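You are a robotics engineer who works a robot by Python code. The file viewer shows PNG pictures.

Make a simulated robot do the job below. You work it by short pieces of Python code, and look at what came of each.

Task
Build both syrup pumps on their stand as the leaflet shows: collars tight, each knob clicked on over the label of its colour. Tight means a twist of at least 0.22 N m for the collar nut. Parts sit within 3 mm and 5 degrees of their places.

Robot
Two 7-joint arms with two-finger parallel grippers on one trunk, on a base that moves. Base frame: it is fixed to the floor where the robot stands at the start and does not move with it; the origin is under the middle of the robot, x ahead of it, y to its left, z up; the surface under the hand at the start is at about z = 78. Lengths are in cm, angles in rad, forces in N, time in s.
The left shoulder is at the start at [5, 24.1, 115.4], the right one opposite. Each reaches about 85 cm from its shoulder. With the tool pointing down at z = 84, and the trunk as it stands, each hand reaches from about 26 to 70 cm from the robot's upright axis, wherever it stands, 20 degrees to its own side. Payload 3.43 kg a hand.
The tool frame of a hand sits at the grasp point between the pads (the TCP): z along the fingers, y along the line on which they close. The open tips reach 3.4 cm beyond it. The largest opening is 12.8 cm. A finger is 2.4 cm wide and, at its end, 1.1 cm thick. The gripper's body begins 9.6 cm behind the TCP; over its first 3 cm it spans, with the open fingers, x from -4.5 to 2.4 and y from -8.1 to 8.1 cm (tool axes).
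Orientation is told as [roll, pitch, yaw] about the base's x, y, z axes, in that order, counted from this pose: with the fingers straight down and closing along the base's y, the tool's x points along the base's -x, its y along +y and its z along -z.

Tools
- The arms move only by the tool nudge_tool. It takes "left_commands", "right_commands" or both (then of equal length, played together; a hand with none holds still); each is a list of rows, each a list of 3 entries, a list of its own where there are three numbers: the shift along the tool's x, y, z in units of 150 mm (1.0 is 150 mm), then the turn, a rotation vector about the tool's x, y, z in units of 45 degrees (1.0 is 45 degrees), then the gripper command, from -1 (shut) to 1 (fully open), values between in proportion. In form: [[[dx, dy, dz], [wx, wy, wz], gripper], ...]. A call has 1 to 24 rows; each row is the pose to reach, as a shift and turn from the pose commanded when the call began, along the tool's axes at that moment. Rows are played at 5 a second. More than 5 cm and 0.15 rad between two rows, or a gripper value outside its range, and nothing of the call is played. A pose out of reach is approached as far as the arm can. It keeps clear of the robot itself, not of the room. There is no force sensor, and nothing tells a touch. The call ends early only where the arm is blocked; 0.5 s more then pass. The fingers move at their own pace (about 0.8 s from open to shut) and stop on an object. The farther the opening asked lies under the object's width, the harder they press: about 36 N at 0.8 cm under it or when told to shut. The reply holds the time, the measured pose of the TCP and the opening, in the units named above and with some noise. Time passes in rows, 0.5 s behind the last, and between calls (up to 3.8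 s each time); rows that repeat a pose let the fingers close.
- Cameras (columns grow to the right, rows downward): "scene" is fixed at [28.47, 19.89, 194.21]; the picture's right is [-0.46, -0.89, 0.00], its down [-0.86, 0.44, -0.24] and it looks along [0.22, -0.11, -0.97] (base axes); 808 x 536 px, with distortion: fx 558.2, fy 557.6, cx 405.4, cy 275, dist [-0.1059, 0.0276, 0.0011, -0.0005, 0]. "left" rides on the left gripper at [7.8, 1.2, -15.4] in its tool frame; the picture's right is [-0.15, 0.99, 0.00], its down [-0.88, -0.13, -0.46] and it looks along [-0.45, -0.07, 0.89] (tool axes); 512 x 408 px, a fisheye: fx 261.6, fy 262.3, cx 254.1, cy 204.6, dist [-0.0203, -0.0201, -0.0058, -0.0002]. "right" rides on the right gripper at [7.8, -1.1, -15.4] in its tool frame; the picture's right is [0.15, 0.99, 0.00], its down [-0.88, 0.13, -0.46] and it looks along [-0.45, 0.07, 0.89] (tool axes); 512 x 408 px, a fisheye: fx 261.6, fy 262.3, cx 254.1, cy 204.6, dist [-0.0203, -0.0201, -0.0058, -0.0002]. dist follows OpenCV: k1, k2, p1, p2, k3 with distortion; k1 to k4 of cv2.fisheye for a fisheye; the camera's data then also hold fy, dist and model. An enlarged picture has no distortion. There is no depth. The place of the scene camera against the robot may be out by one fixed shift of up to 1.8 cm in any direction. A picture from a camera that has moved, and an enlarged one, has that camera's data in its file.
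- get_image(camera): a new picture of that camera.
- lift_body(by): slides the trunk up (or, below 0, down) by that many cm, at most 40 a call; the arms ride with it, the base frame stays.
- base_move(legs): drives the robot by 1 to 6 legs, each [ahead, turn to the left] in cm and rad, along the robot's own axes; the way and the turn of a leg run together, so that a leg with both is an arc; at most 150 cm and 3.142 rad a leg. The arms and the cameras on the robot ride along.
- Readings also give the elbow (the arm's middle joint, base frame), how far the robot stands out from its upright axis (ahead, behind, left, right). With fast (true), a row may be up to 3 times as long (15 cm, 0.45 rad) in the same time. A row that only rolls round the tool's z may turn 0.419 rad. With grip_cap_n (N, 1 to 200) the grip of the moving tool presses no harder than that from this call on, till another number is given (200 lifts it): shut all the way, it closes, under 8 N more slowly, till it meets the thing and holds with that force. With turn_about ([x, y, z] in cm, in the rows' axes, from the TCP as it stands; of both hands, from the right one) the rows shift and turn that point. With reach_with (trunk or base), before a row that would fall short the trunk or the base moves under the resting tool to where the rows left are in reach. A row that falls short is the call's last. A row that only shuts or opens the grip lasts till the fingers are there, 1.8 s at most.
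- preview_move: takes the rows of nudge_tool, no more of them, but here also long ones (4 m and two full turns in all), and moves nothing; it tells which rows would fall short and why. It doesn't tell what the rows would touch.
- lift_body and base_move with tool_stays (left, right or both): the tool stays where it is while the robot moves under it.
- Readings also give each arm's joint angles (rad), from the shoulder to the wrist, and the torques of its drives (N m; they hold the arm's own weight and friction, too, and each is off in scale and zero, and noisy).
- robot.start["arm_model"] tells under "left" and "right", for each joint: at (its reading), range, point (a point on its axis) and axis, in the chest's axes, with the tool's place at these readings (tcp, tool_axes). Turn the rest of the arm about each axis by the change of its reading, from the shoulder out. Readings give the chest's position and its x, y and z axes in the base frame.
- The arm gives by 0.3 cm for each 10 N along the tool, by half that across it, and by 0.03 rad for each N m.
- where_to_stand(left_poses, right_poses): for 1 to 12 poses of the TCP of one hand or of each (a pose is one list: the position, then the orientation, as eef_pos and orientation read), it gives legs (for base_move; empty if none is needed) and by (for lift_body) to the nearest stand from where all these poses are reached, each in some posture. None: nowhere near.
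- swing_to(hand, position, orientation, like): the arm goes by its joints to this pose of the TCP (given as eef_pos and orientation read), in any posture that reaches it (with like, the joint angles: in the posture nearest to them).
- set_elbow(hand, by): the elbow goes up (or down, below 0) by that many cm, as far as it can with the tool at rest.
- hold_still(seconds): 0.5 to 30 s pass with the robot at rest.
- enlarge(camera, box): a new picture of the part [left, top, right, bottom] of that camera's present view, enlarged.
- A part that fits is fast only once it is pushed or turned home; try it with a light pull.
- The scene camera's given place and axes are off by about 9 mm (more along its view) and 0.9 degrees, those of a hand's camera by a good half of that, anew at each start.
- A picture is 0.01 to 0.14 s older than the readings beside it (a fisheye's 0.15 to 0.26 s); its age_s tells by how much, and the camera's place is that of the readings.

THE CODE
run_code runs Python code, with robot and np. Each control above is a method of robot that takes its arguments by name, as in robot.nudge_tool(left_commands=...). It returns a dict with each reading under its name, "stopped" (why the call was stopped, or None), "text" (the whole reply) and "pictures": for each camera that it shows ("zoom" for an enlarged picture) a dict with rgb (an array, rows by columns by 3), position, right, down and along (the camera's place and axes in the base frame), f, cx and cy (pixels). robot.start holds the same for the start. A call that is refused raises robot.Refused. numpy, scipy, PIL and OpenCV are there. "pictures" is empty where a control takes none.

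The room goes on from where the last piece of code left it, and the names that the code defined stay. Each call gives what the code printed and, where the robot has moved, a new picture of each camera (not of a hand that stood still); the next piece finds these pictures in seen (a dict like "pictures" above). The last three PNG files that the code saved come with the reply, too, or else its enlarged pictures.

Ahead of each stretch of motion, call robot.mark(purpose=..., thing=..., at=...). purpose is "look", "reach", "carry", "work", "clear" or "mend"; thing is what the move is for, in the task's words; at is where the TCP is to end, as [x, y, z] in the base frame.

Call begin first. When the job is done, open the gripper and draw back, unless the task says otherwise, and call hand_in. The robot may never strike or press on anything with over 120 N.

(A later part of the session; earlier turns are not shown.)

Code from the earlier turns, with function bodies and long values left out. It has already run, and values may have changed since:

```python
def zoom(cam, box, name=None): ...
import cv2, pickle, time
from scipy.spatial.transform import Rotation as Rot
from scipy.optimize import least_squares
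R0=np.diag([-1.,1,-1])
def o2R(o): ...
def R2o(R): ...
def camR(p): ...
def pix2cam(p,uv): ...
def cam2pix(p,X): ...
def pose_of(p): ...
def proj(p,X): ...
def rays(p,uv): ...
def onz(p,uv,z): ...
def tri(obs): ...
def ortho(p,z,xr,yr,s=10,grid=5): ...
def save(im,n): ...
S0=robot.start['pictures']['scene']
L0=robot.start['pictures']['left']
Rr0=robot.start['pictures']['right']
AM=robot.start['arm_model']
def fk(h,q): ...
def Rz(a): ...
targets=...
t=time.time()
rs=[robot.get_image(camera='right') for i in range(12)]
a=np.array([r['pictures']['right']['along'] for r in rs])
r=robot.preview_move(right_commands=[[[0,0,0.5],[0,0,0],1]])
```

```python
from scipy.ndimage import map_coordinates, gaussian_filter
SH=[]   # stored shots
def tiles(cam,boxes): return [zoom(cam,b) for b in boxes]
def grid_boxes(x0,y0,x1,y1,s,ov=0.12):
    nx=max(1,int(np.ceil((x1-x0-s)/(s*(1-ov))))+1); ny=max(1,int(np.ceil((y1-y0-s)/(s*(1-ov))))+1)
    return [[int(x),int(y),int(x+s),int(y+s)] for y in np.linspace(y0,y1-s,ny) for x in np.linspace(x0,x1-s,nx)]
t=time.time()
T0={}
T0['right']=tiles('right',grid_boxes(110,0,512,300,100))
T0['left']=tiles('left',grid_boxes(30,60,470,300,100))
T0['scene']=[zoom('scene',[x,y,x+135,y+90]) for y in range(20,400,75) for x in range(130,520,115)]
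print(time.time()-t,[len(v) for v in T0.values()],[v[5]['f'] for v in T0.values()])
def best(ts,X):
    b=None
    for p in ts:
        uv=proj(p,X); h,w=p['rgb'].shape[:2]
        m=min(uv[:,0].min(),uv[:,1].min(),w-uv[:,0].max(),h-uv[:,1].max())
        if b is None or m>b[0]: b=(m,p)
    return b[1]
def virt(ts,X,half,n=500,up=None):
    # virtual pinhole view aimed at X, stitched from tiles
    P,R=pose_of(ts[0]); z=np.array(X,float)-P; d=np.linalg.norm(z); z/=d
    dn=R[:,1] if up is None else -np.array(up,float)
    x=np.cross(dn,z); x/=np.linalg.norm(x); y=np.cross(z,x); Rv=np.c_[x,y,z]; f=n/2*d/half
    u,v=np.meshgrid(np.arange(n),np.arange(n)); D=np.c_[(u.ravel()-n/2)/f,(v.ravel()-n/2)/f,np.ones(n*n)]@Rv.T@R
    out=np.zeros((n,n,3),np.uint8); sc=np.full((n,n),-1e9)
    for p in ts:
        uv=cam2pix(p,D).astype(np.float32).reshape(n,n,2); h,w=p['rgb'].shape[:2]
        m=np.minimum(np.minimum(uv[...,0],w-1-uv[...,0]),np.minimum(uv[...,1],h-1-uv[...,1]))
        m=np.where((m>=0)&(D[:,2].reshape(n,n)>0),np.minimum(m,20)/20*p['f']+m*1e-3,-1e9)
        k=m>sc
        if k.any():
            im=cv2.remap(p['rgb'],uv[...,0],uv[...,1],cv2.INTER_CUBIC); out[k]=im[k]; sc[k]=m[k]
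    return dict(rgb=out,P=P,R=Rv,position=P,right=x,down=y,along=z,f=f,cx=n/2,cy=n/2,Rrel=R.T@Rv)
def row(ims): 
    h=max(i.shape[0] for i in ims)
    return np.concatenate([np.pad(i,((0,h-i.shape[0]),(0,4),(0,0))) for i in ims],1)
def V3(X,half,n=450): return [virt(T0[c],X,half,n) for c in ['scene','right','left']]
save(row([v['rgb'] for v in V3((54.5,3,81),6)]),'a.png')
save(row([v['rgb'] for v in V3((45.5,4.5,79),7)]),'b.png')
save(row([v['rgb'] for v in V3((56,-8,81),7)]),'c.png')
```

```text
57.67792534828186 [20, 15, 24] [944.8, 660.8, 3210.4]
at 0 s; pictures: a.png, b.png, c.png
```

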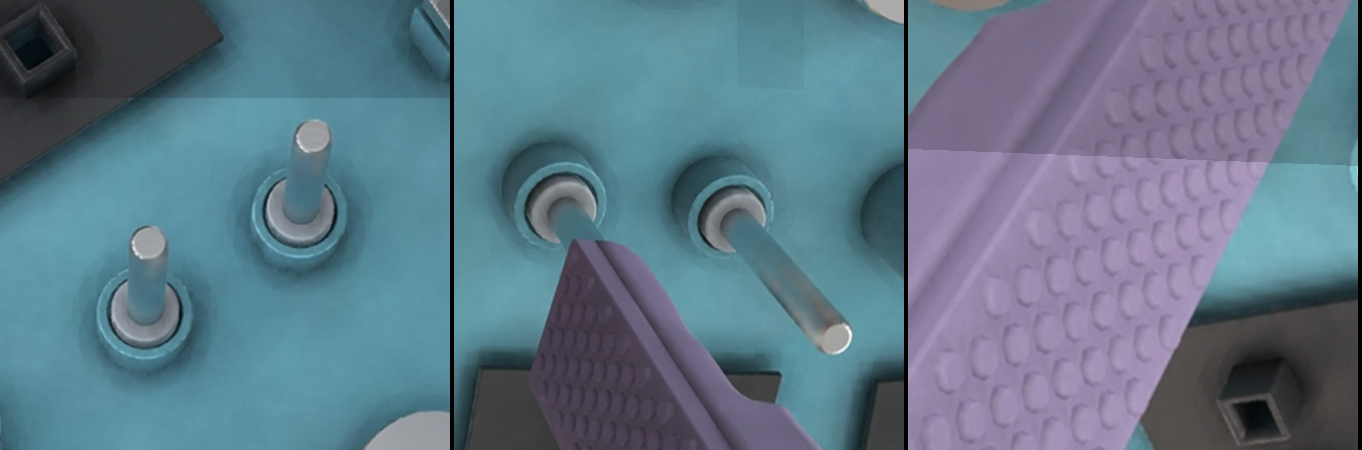

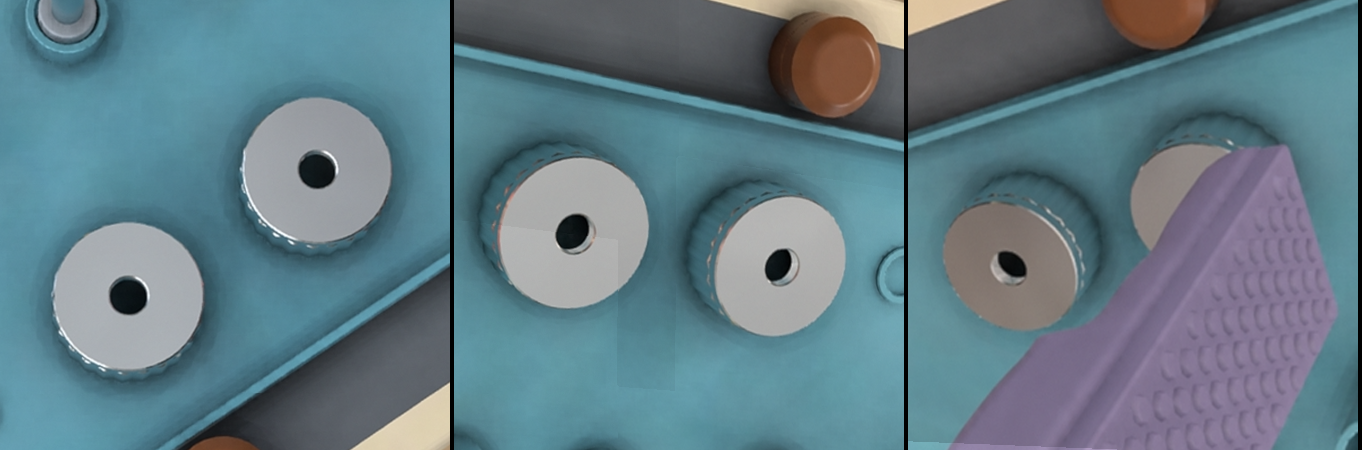

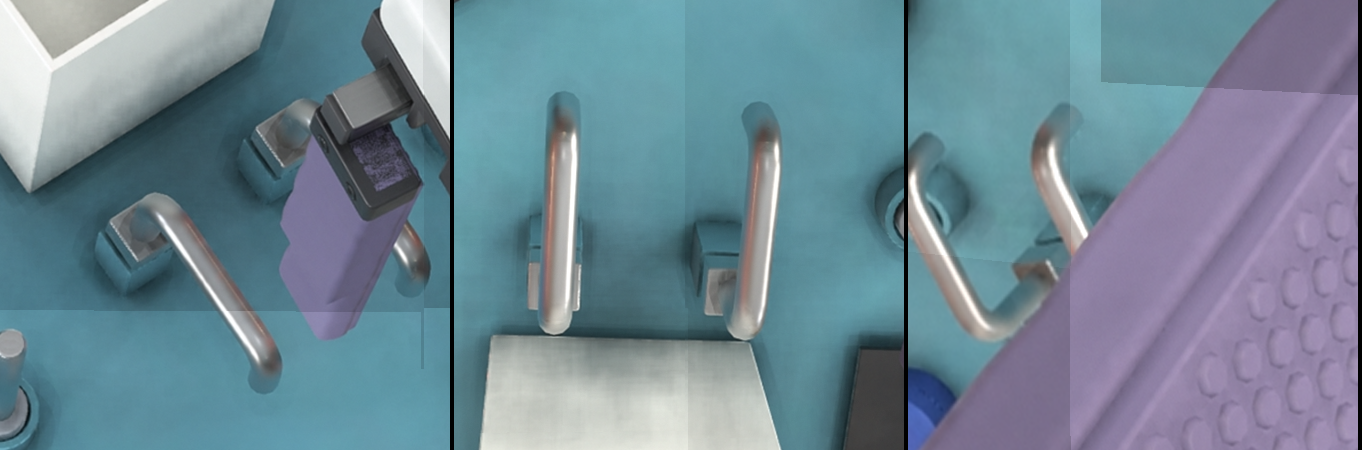

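```python
def _img(p):
    if 'fl' not in p: p['fl']=gaussian_filter(p['rgb'].astype(np.float32),(0.8,0.8,0))
    return p['fl']
def edge_search(p,uv,nrm,rng,pol=0,sig=None):
    im=_img(p); s=np.arange(-rng-1,rng+1.01,0.5)
    pts=uv[:,None,:]+s[None,:,None]*nrm[:,None,:]
    tg=np.c_[-nrm[:,1],nrm[:,0]]
    pr=0
    for o in (-1.5,0,1.5):
        q=pts+o*tg[:,None,:]
        pr=pr+np.stack([map_coordinates(im[...,c],[q[...,1],q[...,0]],order=1,mode='nearest') for c in range(3)],-1)/3
    g=pr[:,2:]-pr[:,:-2]; s=s[1:-1]
    m=np.linalg.norm(g,axis=2)
    pol=np.broadcast_to(pol,(len(uv),))
    m=np.where((pol[:,None]==0)|(g.sum(2)*pol[:,None]>0),m,0)
    w=m*np.exp(-0.5*(s/(sig or rng))**2)
    i=np.clip(w.argmax(1),1,len(s)-2); k=np.arange(len(uv))
    for _ in range(2):
        i=np.clip(i+(m[k,i+1]>m[k,i]).astype(int)-(m[k,i-1]>m[k,i]).astype(int),1,len(s)-2)
    a,b,c=m[k,i-1],m[k,i],m[k,i+1]; d=np.clip(0.5*(a-c)/np.minimum(a-2*b+c,-1e-6),-1,1)
    h,wd=im.shape[:2]
    ok=(uv[:,0]>2)&(uv[:,0]<wd-3)&(uv[:,1]>2)&(uv[:,1]<h-3)&(b>2.0)
    return s[i]+0.5*d,b,ok
def circ(c,r,a0=0,a1=360,n=72,pol=0):
    a=np.radians(np.linspace(a0,a1,n,endpoint=False)); e=np.c_[np.cos(a),np.sin(a),0*a]
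    return (np.array(c)+r*e, np.c_[-e[:,1],e[:,0],0*a], e, np.full(n,pol))
def seg(A,B,out,n=25,t0=0.06,t1=0.94,pol=0):
    A=np.array(A,float);B=np.array(B,float); t=np.linspace(t0,t1,n)[:,None]; d=(B-A)/np.linalg.norm(B-A)
    return (A+t*(B-A), np.tile(d,(n,1)), np.tile(np.array(out,float),(n,1)), np.full(n,pol))
def cat(L): return [np.concatenate(x) for x in zip(*L)]
def _pn(p,M):
    X,T,O,pol=M; uv=proj(p,X); t=proj(p,X+1e-3*T)-uv; t/=np.linalg.norm(t,axis=1,keepdims=True)
    n=np.c_[-t[:,1],t[:,0]]; o=proj(p,X+1e-3*O)-uv; n*=np.where((n*o).sum(1)<0,-1,1)[:,None]
    return uv,n,pol
def efit(model,x0,pics,rngs=(10,5,3,2),prior=None):
    # model(x,p)-> list of curves ; pol=+1: brighter outside
    x=np.array(x0,float)
    for rng in rngs:
        D=[]
        for p in pics:
            uv,n,pol=_pn(p,cat(model(x,p))); s,b,ok=edge_search(p,uv,n,rng,pol); D.append((uv+s[:,None]*n,n,ok))
        def res(y):
            r=[(((proj(p,cat(model(y,p))[0])-e)*n).sum(1))[ok] for p,(e,n,ok) in zip(pics,D)]
            if prior is not None: r.append(prior(y))
            return np.concatenate(r)
        o=least_squares(res,x,loss='cauchy',f_scale=max(0.5,rng/5)); x=o.x
    r=res(x); inl=np.abs(r)<1
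    return x,dict(inl=round(float(inl.mean()),2),rms=round(float(np.sqrt((r[inl]**2).mean())),2),n=len(r))
def draw(p,curves,col=(255,0,0),im=None):
    im=p['rgb'].copy() if im is None else im
    for u in proj(p,cat(curves)[0]):
        if np.isfinite(u).all() and abs(u).max()<5000: cv2.circle(im,(int(round(u[0]*16)),int(round(u[1]*16))),10,col,-1,cv2.LINE_AA,4)
    return im
def dots(p,X,col=(255,0,0),im=None):
    im=p['rgb'].copy() if im is None else im
    for u in proj(p,X): cv2.drawMarker(im,(int(round(u[0])),int(round(u[1]))),col,cv2.MARKER_CROSS,9,1)
    return im
def fitc(p,c,r,pol=0,rngs=(12,6,3,2),arc=(0,360)):
    z=c[2]; m=lambda x,p:[circ((x[0],x[1],z),x[2],arc[0],arc[1],pol=pol)]
    x,q=efit(m,[c[0],c[1],r],[p],rngs); return x,q,draw(p,m(x,p))
def sheet(ims,nc):
    rs=[row(ims[i:i+nc]) for i in range(0,len(ims),nc)]; w=max(r.shape[1] for r in rs)
    return np.concatenate([np.pad(r,((0,4),(0,w-r.shape[1]),(0,0))) for r in rs],0)
def tag(im,t):
    im=np.ascontiguousarray(im); cv2.putText(im,t,(3,13),0,0.45,(255,255,0),1,cv2.LINE_AA); return im
def orthoT(ts,z,xr,yr,s=20,grid=0):
    out=None
    xs=np.arange(xr[1],xr[0],-1/s); ys=np.arange(yr[1],yr[0],-1/s); Y,X=np.meshgrid(ys,xs)
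    W=np.c_[X.ravel(),Y.ravel(),np.full(X.size,z)]
    out=np.zeros(X.shape+(3,),np.uint8); sc=np.full(X.shape,-1e9)
    for p in ts:
        uv=proj(p,W).astype(np.float32).reshape(*X.shape,2); h,w=p['rgb'].shape[:2]
        m=np.minimum(np.minimum(uv[...,0],w-1-uv[...,0]),np.minimum(uv[...,1],h-1-uv[...,1])); m=np.where(m>=0,np.minimum(m,20)/20*p['f']+m*1e-3,-1e9); k=m>sc
        if k.any(): out[k]=cv2.remap(p['rgb'],uv[...,0],uv[...,1],cv2.INTER_CUBIC)[k]; sc[k]=m[k]
    if grid:
        ov=out.copy(); im=out
        for x in np.arange(np.ceil(xr[0]/grid)*grid,xr[1],grid):
            r=int(round((xr[1]-x)*s)); cv2.line(ov,(0,r),(im.shape[1],r),(255,255,0),1)
            for I in (im,ov): cv2.putText(I,'%g'%x,(2,r-2),0,0.4,(255,0,0),1)
        for y in np.arange(np.ceil(yr[0]/grid)*grid,yr[1],grid):
            c=int(round((yr[1]-y)*s)); cv2.line(ov,(c,0),(c,im.shape[0]),(255,255,0),1)
            for I in (im,ov): cv2.putText(I,'%g'%y,(c+2,12),0,0.4,(255,0,0),1)
        out=cv2.addWeighted(im,0.8,ov,0.2,0)
    return out
for c,n in zip(['scene','right','left'],'abc'):
    save(orthoT(T0[c],78,(30,80),(-32,66),15,5),n+'.png')
```

```text
at 0 s; pictures: a.png, b.png, c.png
```

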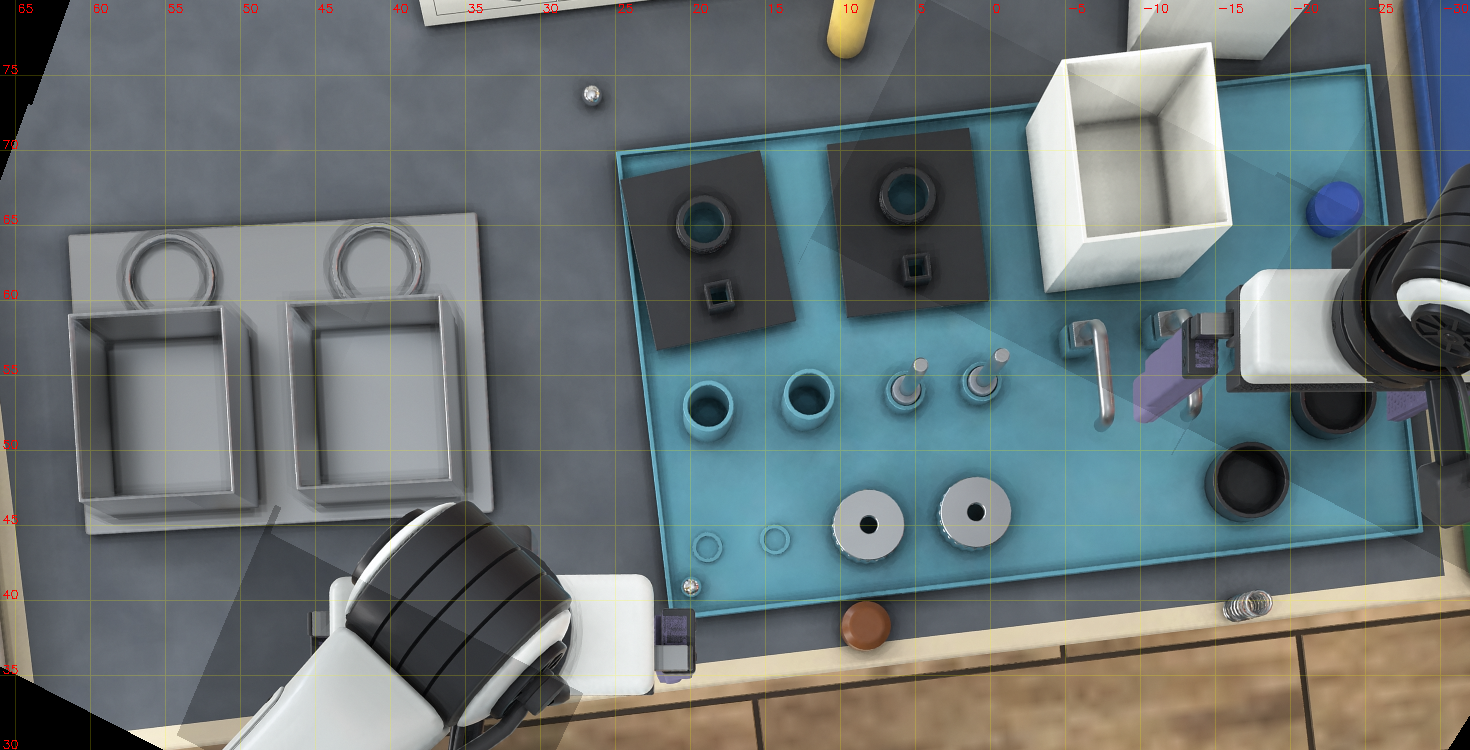

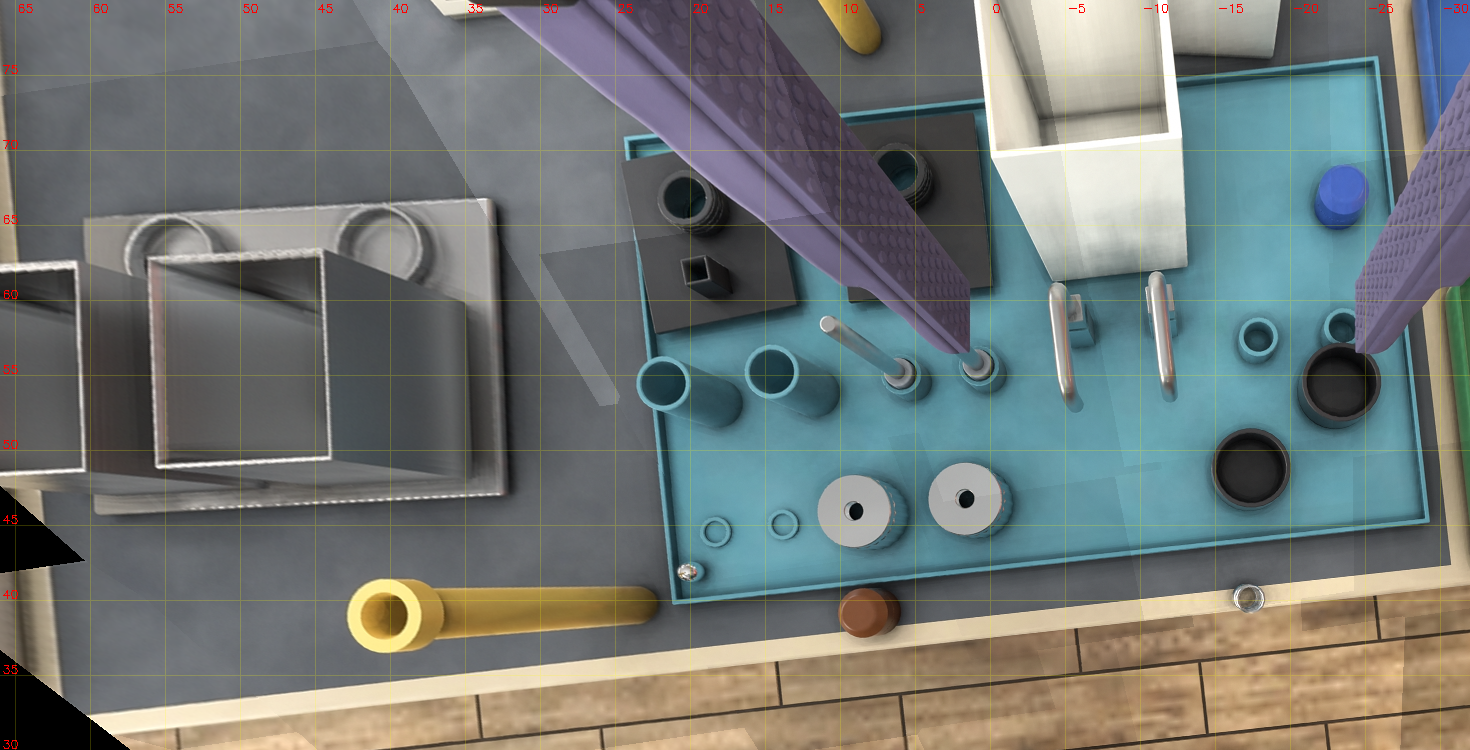

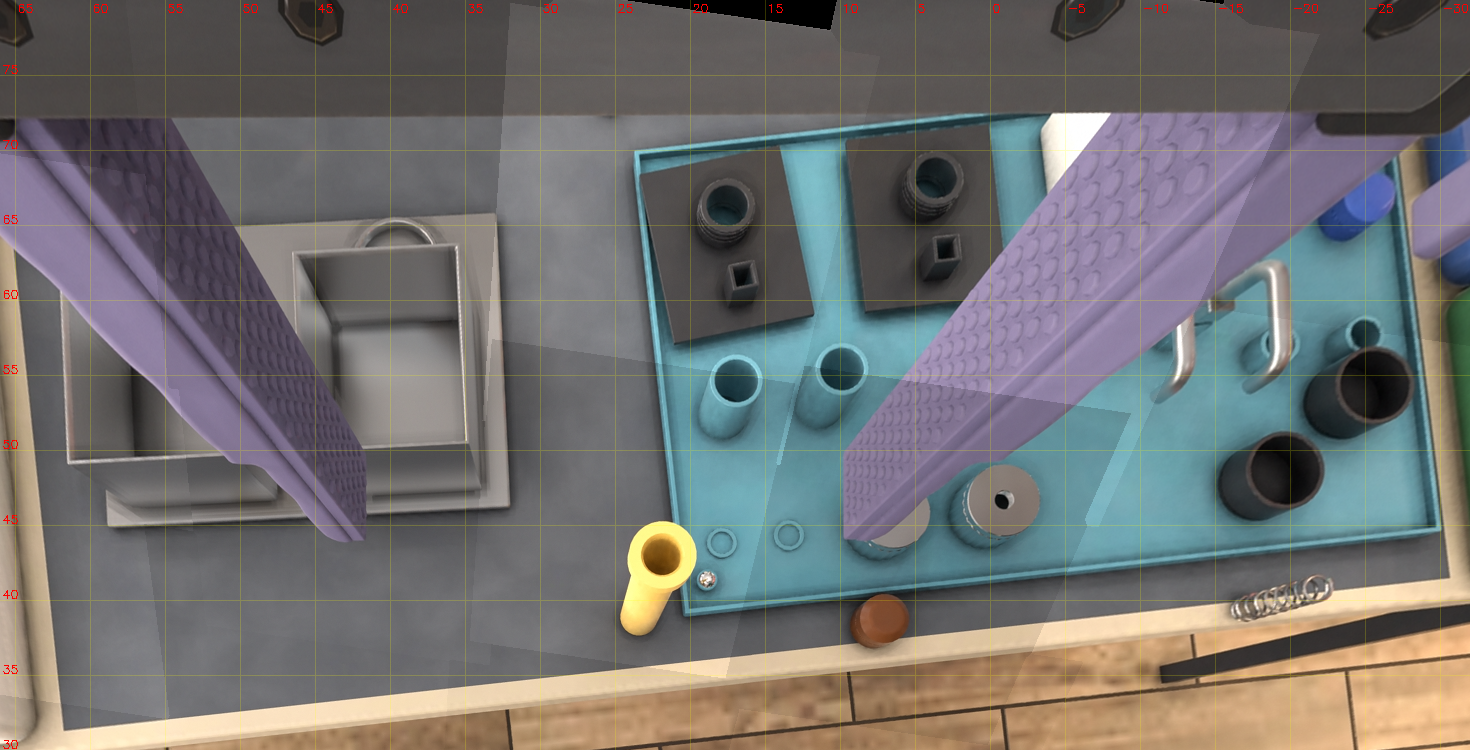

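```python
N=None
C0={'trayFL':[(616,152),(624,136),(634,151)],'trayNR':[(1422,532),(1429,523),(1442,531)],'trayNL':[N,(673,603),(683,613)],'trayFR':[(1370,65),(1378,57),N],
'plFR':[(476,212),(490,199),(495,213)],'plNR':[(493,511),(503,493),(509,505)],'plNL':[(86,533),(95,513),(107,524)],
'bRNR':[(451,480),(330,458),(466,443)],'bRFR':[(439,296),(322,250),(457,244)],'bRFL':[(287,304),(149,258),(294,253)],'bRNL':[(297,488),(157,466),N],
'bLNL':[(80,501),N,(69,463)],'bLNR':[(233,492),(83,469),N],'bLFR':[(222,307),(77,263),N],
'h1':[(708,407),(663,383),(736,381)],'h2':[(808,395),(771,371),(842,369)],'col1':[(868.5,524),(854,510),N],'col2':[(976,511.5),(964,498),(1004,498)],
'ballA':[(691,587),(687,572),(707,580)],'knobBr':[(866,625),(862,612),(884,617)],'cup1':[(1250,479),(1251,466),(1287,469)],'cup2':[N,(1342,381),(1374,383)],
'barA':[N,(386,615),(661,554)],'boss1':[(704,222),(684,197),(728,205)],'sock1':[(720,295),(696,271),(742,275)],'l1NR':[(795,320),(797,303),(814,315)],'l1NL':[(657,350),(654,333),(674,343)],
'pis1':[(921,365),(828,323),N],'j1NL':[(1084,238),(993,153),N],'j1NR':[(1231,224),(1181,135),N],'matNR':[(1443,575),(1451,565),(1449,577)],'knobBl':[(1337,205),(1344,190),N],
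'sprA':[(1257,603),(1249,598),(1317,588)],'r1':[(707,547),(716,531),(722,542)],'r2':[(775,539),(784,524),(789,535)],'ringR':[(376,267),(380,247),N]}
cams=['scene','right','left']; G={c:pose_of(T0[c][0]) for c in cams}
obs=[]
for k,v in C0.items():
    for c,uv in zip(cams,v):
        if uv is None: continue
        W=np.array([80-uv[1]/15,66-uv[0]/15,78]); d=(W-G[c][0])@G[c][1]; obs.append((k,c,d/np.linalg.norm(d)))
names=list(C0)
def ba0(x):
    r=[]; ps={}
    for i,c in enumerate(cams):
        d=x[6*i:6*i+6]; ps[c]=(G[c][0]+d[:3],G[c][1]@Rot.from_rotvec(d[3:]).as_matrix())
        r+=list(d[:3]/(1.2 if c=='scene' else 0.3))+list(d[3:]/(0.01 if c=='scene' else 0.005))
    X=x[18:].reshape(-1,3)
    for k,c,d in obs:
        v=(X[names.index(k)]-ps[c][0])@ps[c][1]; r+=list((v-d*(v@d))/0.05)
    return np.array(r)
x0=np.r_[np.zeros(18),np.ravel([[80-[u for u in C0[k] if u][0][1]/15,66-[u for u in C0[k] if u][0][0]/15,80] for k in names])]
o=least_squares(ba0,x0,loss='soft_l1'); print(o.x[:18].reshape(3,6), np.abs(ba0(o.x)[18:]).max(), ba0(o.x)[18:].std())
LM=dict(zip(names,o.x[18:].reshape(-1,3)))
for k in names: print(k,LM[k].round(2))
for i,c in enumerate(cams):
    d=o.x[6*i:6*i+6]
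    for p in T0[c]: p['P']=G[c][0]+d[:3]; p['R']=G[c][1]@Rot.from_rotvec(d[3:]).as_matrix()
```

```text
[[ 2.23  -0.057 -0.398 -0.008  0.011  0.004]
 [-0.233 -0.023 -0.015  0.    -0.001 -0.003]
 [ 0.129  0.026  0.039 -0.005  0.005 -0.   ]] 1.7831394851966031 0.3788877309639019
trayFL [70.34 24.   78.25]
trayNR [ 44.9  -29.17  78.54]
trayNL [39.5  20.71 78.25]
trayFR [ 75.82 -25.87  78.23]
plFR [66.48 33.31 77.88]
plNR [46.79 32.31 77.94]
plNL [45.44 59.23 78.02]
bRNR [47.82 34.28 84.25]
bRFR [59.42 34.88 84.18]
bRFL [58.91 44.4  84.21]
bRNL [47.37 43.89 84.24]
bLNL [46.68 57.53 84.09]
bLNR [47.16 47.89 84.29]
bLFR [58.71 48.5  84.17]
h1 [52.82 18.06 81.84]
h2 [53.55 11.6  81.87]
col1 [45.47  7.64 80.16]
col2 [46.24  0.67 80.32]
ballA [41.54 19.23 78.86]
knobBr [39.    7.74 79.1 ]
cup1 [ 48.23 -17.28  80.23]
cup2 [ 53.74 -23.04  80.04]
barA [39.47 23.67 89.58]
boss1 [65.04 18.22 80.27]
sock1 [60.31 17.29 80.5 ]
l1NR [59.08 12.22 78.73]
l1NL [57.1  21.4  78.88]
pis1 [54.33  5.07 86.7 ]
j1NL [61.26 -4.35 89.28]
j1NR [ 62.07 -13.17  89.32]
matNR [ 42.2  -31.1   77.36]
knobBl [ 66.32 -23.35  79.19]
sprA [ 40.02 -17.01  82.26]
r1 [44.29 18.1  78.01]
r2 [44.79 13.6  77.98]
ringR [62.84 39.83 78.41]
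at 0 s; pictures: none, as the robot has not moved
```

```python
from scipy.spatial.transform import Slerp
C={'right':[np.array([49.12,-12.88,100.97]),o2R([0,0,0])],'left':[np.array([34.62,27.23,110.03]),o2R([0,0,0])]}
GW={'right':12.8,'left':12.8}
LAST={}; LOG=[]
def TR(yaw,tilt=0): return Rz(yaw)@Rot.from_euler('y',-tilt).as_matrix()@R0   # tilt>0: fingers point ahead
def plan(h,wps,v=4.6,w=0.14,rad=4.0,endv=1.2,startv=1.5):
    P=[C[h][0]]+[np.array(p,float) for p,R in wps]; Rs=[C[h][1]]
    for p,R in wps: Rs.append(Rs[-1] if R is None else R)
    n=len(P)-1; L=[np.linalg.norm(P[i+1]-P[i]) for i in range(n)]
    sl=Slerp(np.arange(n+1),Rot.from_matrix(np.array(Rs)))
    u=np.linspace(0,n,400*n+1); pos=np.stack([np.interp(u,np.arange(n+1),np.array(P)[:,k]) for k in range(3)],1)
    for i in range(1,n):
        if min(L[i-1],L[i])<1e-6: continue
        r=min(rad,0.5*L[i-1],0.5*L[i]); a=r/L[i-1]; b=r/L[i]
        A=P[i]+(P[i-1]-P[i])*a; B=P[i]+(P[i+1]-P[i])*b
        k=(u>=i-a)&(u<=i+b); t=np.where(u[k]<i,0.5*(u[k]-(i-a))/a,0.5+0.5*(u[k]-i)/b)[:,None]
        pos[k]=(1-t)**2*A+2*t*(1-t)*P[i]+t**2*B
    rot=sl(u); dp=np.linalg.norm(np.diff(pos,axis=0),axis=1); da=(rot[:-1].inv()*rot[1:]).magnitude()
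    s=np.r_[0,np.cumsum(dp)]; sm=0.5*(s[1:]+s[:-1])
    vv=np.minimum(v,np.minimum(np.sqrt(startv**2+3.0*sm),np.sqrt(endv**2+2.2*(s[-1]-sm))))
    T=np.r_[0,np.cumsum(np.maximum(np.maximum(dp/vv,da/w),1e-9))]
    m=max(1,int(np.ceil(T[-1]-1e-6))); uu=np.interp(np.arange(1,m+1)*T[-1]/m,T,u); uu[-1]=n
    return [(np.array([np.interp(x,u,pos[:,k]) for k in range(3)]),sl(x).as_matrix(),x) for x in uu]
def mkrows(h,poses,widths):
    p0,R=C[h]
    return [[(R.T@(p-p0)/15).tolist(),(Rot.from_matrix(R.T@Q).as_rotvec()/(np.pi/4)).tolist(),float(np.clip(g/6.4-1,-1,1))] for (p,Q,_),g in zip(poses,widths)]
def report(r,h):
    LAST.update(r); LOG.append({k:v for k,v in r.items() if k!='pictures'})
    p=np.array(r[h+'_eef_pos']); e=Rot.from_matrix(o2R(r[h+'_orientation'])@C[h][1].T).as_rotvec()
    print('t',r['time'],h,p,'err',(p-C[h][0]).round(2),e.round(3),'w',r[h+'_grip_width'],'stop',r['stopped'],'\n  q',r[h+'_joint angles'],'tau',r[h+'_joint torques'],'elb',r[h+'_elbow'],'chest z',r['chest position'][2])
    if r['stopped'] or 'short' in r['text']: print(r['text'])
def play(h,poses,widths,**kw):
    while poses:
        a,poses=poses[:24],poses[24:]; g,widths=widths[:24],widths[24:]
        r=robot.nudge_tool(**{h+'_commands':mkrows(h,a,g)},**kw)
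        C[h]=[a[-1][0],a[-1][1]]; GW[h]=g[-1]; report(r,h)
        if r['stopped']: raise RuntimeError('stopped')
    return r
def go(h,wps,grip=None,gfrom=0.0,preview=False,cap=None,**kw):
    poses=plan(h,wps,**kw); widths=[GW[h] if grip is None or x<gfrom else grip for _,_,x in poses]
    if preview:
        print(len(poses),'rows',robot.preview_move(**{h+'_commands':mkrows(h,poses[-24:],widths[-24:])})['text']); return
    return play(h,poses,widths,**({} if cap is None else {'grip_cap_n':cap}))
def grip(h,w,cap=None):
    return play(h,[(C[h][0],C[h][1],0)],[w],**({} if cap is None else {'grip_cap_n':cap}))
def mark(purpose,thing,at): robot.mark(purpose=purpose,thing=thing,at=[round(float(a),1) for a in at])
# finger views at full opening first
F0={h:[zoom(h,b) for b in ([140,140,220,220],[300,150,380,230])] for h in ['right','left']}
mark('reach','drip cup',[48.2,-17.3,82.2])
r=go('right',[((48.2,-17.3,86.0),TR(0))],grip=7.0)
print(r['text'])
```

```text
t 1.7 right [ 48.13 -17.29  85.99] err [-0.07  0.01 -0.01] [-0.003  0.    -0.001] w 6.96 stop None 
  q [1.29, 0.646, -1.358, 1.663, 1.349, -1.635, 0.988] tau [12.18, 0.04, 7.91, 2.35, -0.07, -0.04, 0.05] elb [30.06, -41.22, 107.98] chest z 114.9
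time: 1.7
left_eef_pos: [34.65, 27.24, 110.05]
left_orientation: [-0.001, -0.001, -0.001]
left_grip_width: 12.82
left_joint angles: [-0.258, 2.276, 0.632, 2.049, -0.843, 1.485, -2.375]
left_joint torques: [6.42, 5.65, 4.18, -3.61, 0.01, -0.02, 0.06]
left_elbow: [11.99, 46.86, 134.9]
right_eef_pos: [48.13, -17.29, 85.99]
right_orientation: [-0.003, 0.0, -0.001]
right_grip_width: 6.96
right_joint angles: [1.29, 0.646, -1.358, 1.663, 1.349, -1.635, 0.988]
right_joint torques: [12.18, 0.04, 7.91, 2.35, -0.07, -0.04, 0.05]
right_elbow: [30.06, -41.22, 107.98]
right joints allow a turn about the tool's z of: [2.094, -4.014]
trunk travel left (down, up): [-32.5, 7.6]
robot x, y, heading: [0.02, -0.25, -0.002]
stands out: [52.9, 28.0, 54.4, 47.9]
chest position: [-0.05, 0.02, 114.9]
chest axes: [[1.0, 0.0, 0.0], [0.0, 1.0, 0.0], [0.0, 0.0, 1.0]]
at 2 s; pictures: scene, right, 105_zoom.png, 106_zoom.png, 107_zoom.png
```

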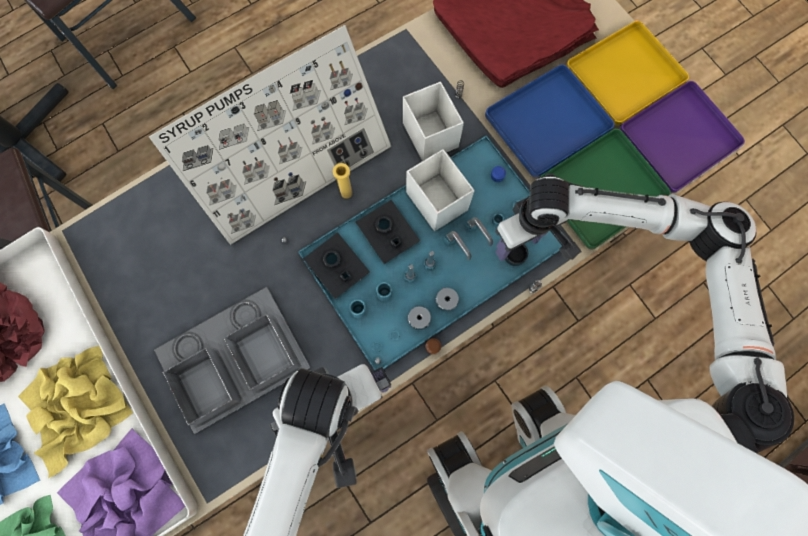

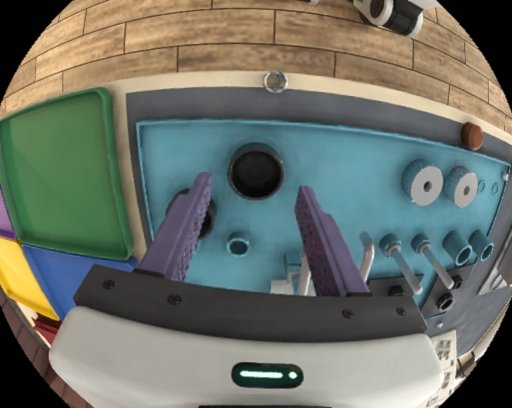

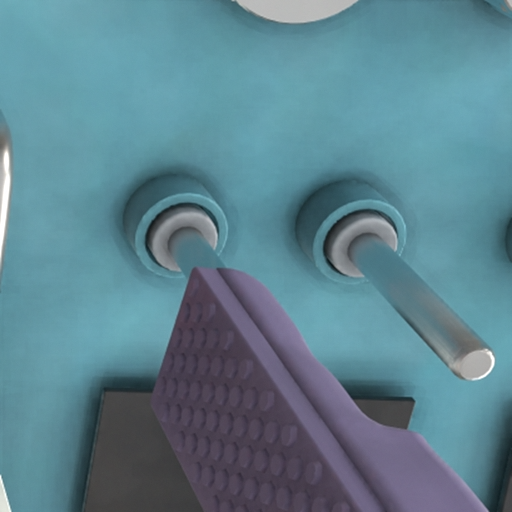

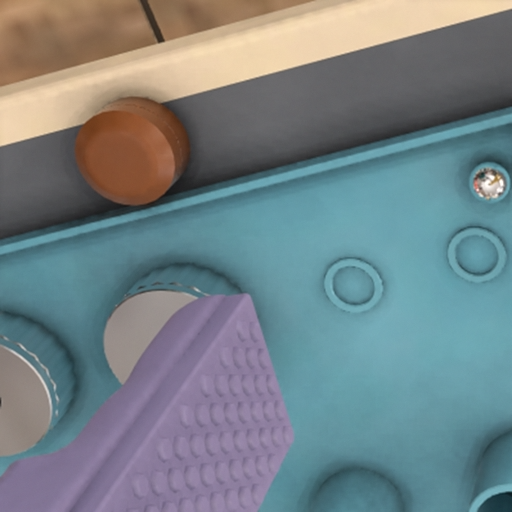

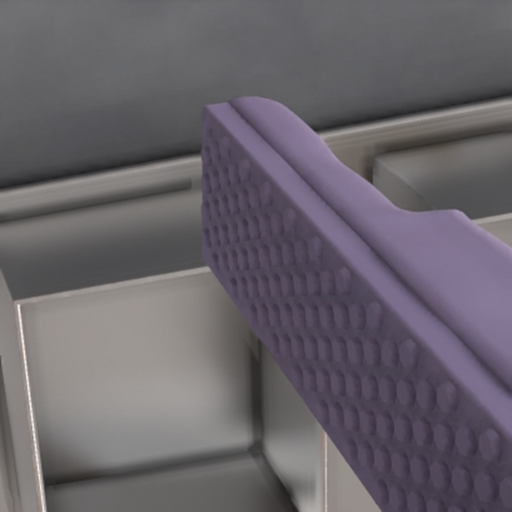

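```python
def rel(r,h,p):
    R=o2R(r[h+'_orientation']); return (np.array(p['position'])-r[h+'_eef_pos'])@R, R.T@camR(p)
for r_,p_ in [(robot.start,Rr0),(LAST,seen['right'])]:
    a,b=rel(r_,'right',p_); print(a,Rot.from_matrix(b).as_rotvec())
print(rel(robot.start,'left',L0))
def look(cam,X,half,n=450,full=None,up=None,fix=None):
    p=full or CUR[cam]; P,R=pose_of(p); X=np.array(X,float); d=np.linalg.norm(X-P); z=(X-P)/d
    x=np.cross(R[:,1],z); x/=np.linalg.norm(x); y=np.cross(z,x)
    uv=proj(p,[X+half*(a*x+b*y) for a in(-1,0,1) for b in(-1,0,1)]); H,W=p['rgb'].shape[:2]
    lo=np.floor(uv.min(0))-1; hi=np.ceil(uv.max(0))+1
    lo=np.clip(lo,0,[W-12,H-12]); hi=np.clip(hi,lo+10,[W,H])
    t=zoom(cam,[int(lo[0]),int(lo[1]),int(hi[0]),int(hi[1])]); t['P']=P; t['R']=R
    v=virt([t],X,half,n,up); v['shot']=p.get('shot'); return v
SHOTS={}; CUR={}
def newshot(cam):
    p=dict(robot.get_image(camera=cam)['pictures'][cam]); i=len(SHOTS); p['shot']=i
    SHOTS[i]=dict(cam=cam,G=(np.array(p['position'],float),camR(p)))
    if cam!='scene': SHOTS[i].update(read=(np.array(LAST[cam+'_eef_pos']),o2R(LAST[cam+'_orientation'])),cmd=(C[cam][0].copy(),C[cam][1].copy()),w=LAST[cam+'_grip_width'],q=LAST[cam+'_joint angles'],chest=LAST['chest position'],cax=LAST['chest axes'])
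    CUR[cam]=p; return p
for c,p_ in zip(cams,[S0,Rr0,L0]):
    i=len(SHOTS); SHOTS[i]=dict(cam=c,G=(np.array(p_['position'],float),camR(p_)))
    if c!='scene': SHOTS[i].update(read=(np.array(robot.start[c+'_eef_pos']),o2R(robot.start[c+'_orientation'])),cmd=(np.array({'right':[49.12,-12.88,100.97],'left':[34.62,27.23,110.03]}[c]),o2R([0,0,0])),w=12.8,q=robot.start[c+'_joint angles'],chest=robot.start['chest position'],cax=robot.start['chest axes'])
p=newshot('right')
T1=tiles('right',grid_boxes(110,50,512,320,100))
for t in T1: t['P'],t['R']=pose_of(p)
save(orthoT(T1,78,(34,66),(-34,24),22,5),'a.png')
F1=[zoom('right',b) for b in ([175,160,235,220],[275,170,335,230])]
save(row([f['rgb'] for f in F1]),'b.png'); save(row([f['rgb'] for f in F0['right']]),'c.png')
```

```text
[  7.529  -1.26  -15.445] [-0.389 -0.335  1.397]
[  7.819  -1.194 -15.396] [-0.389 -0.336  1.395]
(array([  7.706,   1.127, -15.299]), array([[-0.144, -0.882, -0.449],
       [ 0.99 , -0.128, -0.066],
       [ 0.   , -0.454,  0.891]]))
at 2 s; pictures: a.png, b.png, c.png
```

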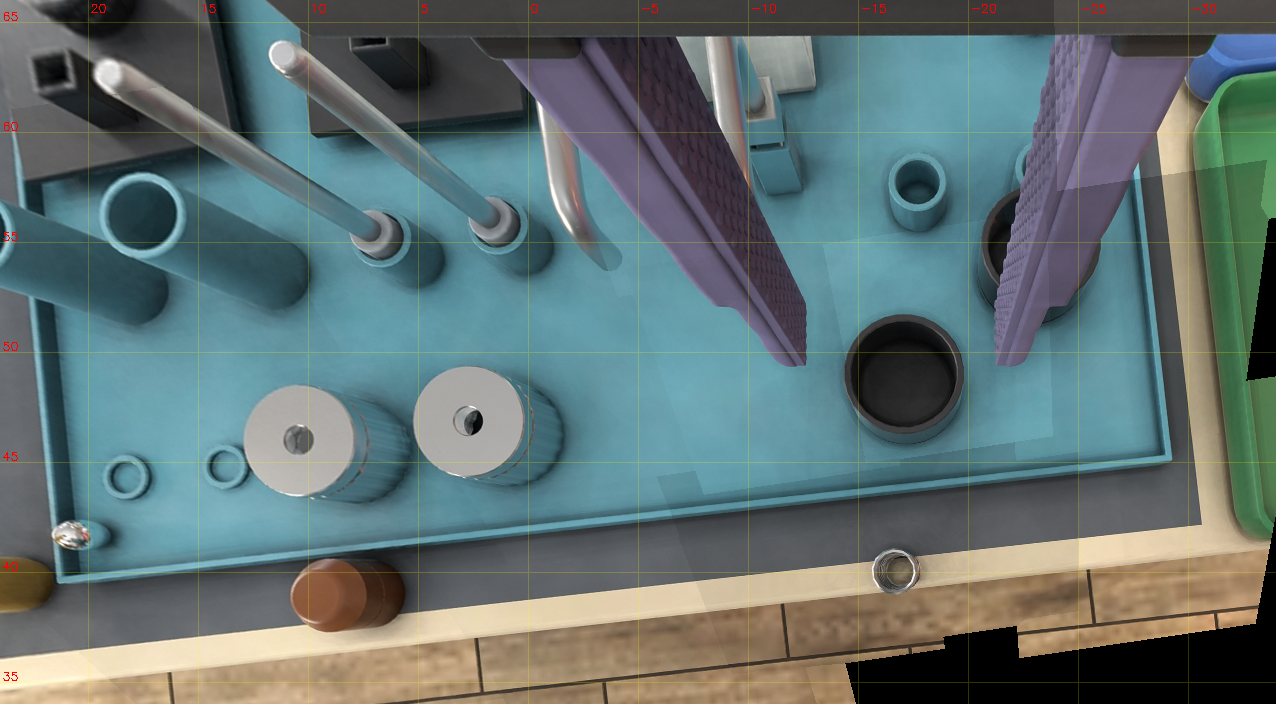

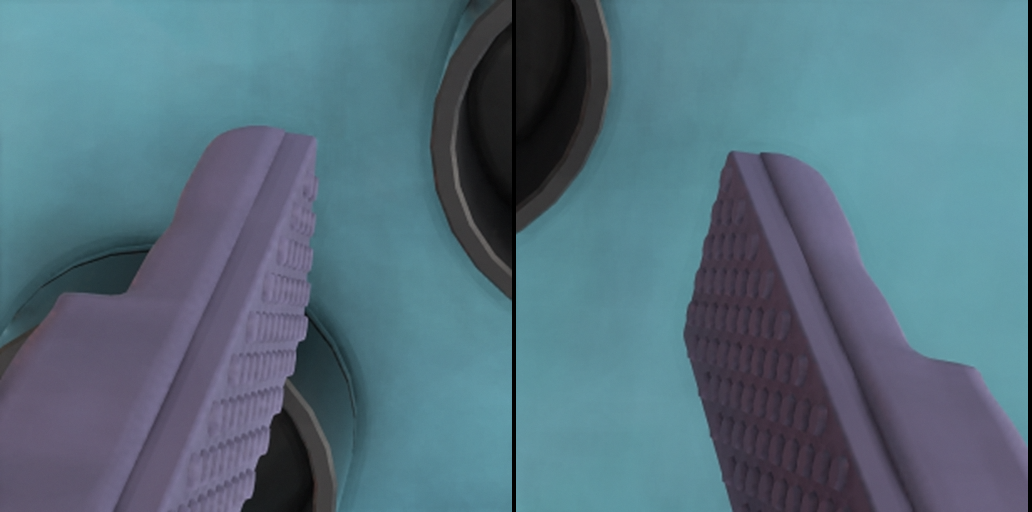

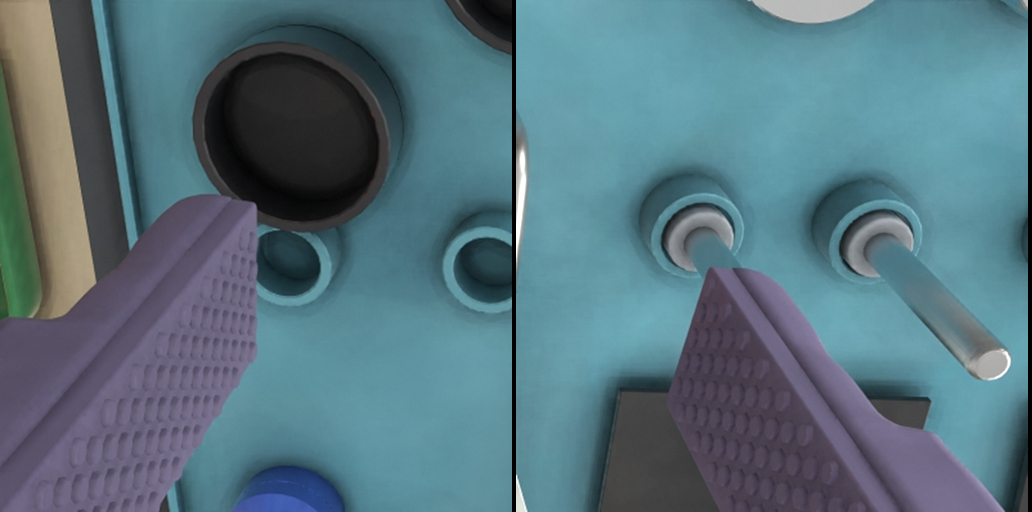

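```python
OBS=[]  # (shot, name, ray in camera axes)
FOBS=[] # (shot, tool point, ray)
def addobs(shot,name,X,P,R):
    d=(np.array(X)-P)@R; OBS[:]=[o for o in OBS if not(o[0]==shot and o[1]==name)]; OBS.append((shot,name,d/np.linalg.norm(d)))
    if name not in LM: LM[name]=np.array(X,float)
LM['sh1']=np.array([55.9,-17.4,80.0]); LM['pis2']=np.array([54.9,0.1,86.7])
RAD={'cup1':2.4,'cup2':2.4,'col1':2.27,'col2':2.27,'h1':1.52,'h2':1.52,'sh1':1.22,'r1':0.97,'r2':0.97,'boss1':1.7,'barA':1.65,'pis1':0.42,'knobBr':1.55}
TS={0:T0['scene'],1:T0['right'],2:T0['left'],3:T1}
VIS={0:['cup1','col1','col2','h1','h2','r1','r2','boss1'],1:['cup1','cup2','col1','col2','h1','h2','sh1','r1','r2','barA','boss1'],2:['cup1','cup2','col2','h1','h2','r1','r2','barA','boss1'],3:['cup1','col1','col2','h2','sh1','r1']}
ims=[]
for s in VIS:
    for k in VIS[s]:
        v=virt(TS[s],LM[k],RAD[k]*1.5+0.3,180)
        x,q,im=fitc(v,LM[k],RAD[k],rngs=(12,6,3,2),pol=-1 if k[:3] in('col','bar') or k[0] in 'hrs' else 0)
        addobs(s,k,[x[0],x[1],LM[k][2]],*pose_of(TS[s][0])); ims.append(tag(im,'%d %s %.2f %.2f'%(s,k,x[2],q['inl'])))
save(sheet(ims,8),'a.png')
```

```text
at 2 s; pictures: a.png
```

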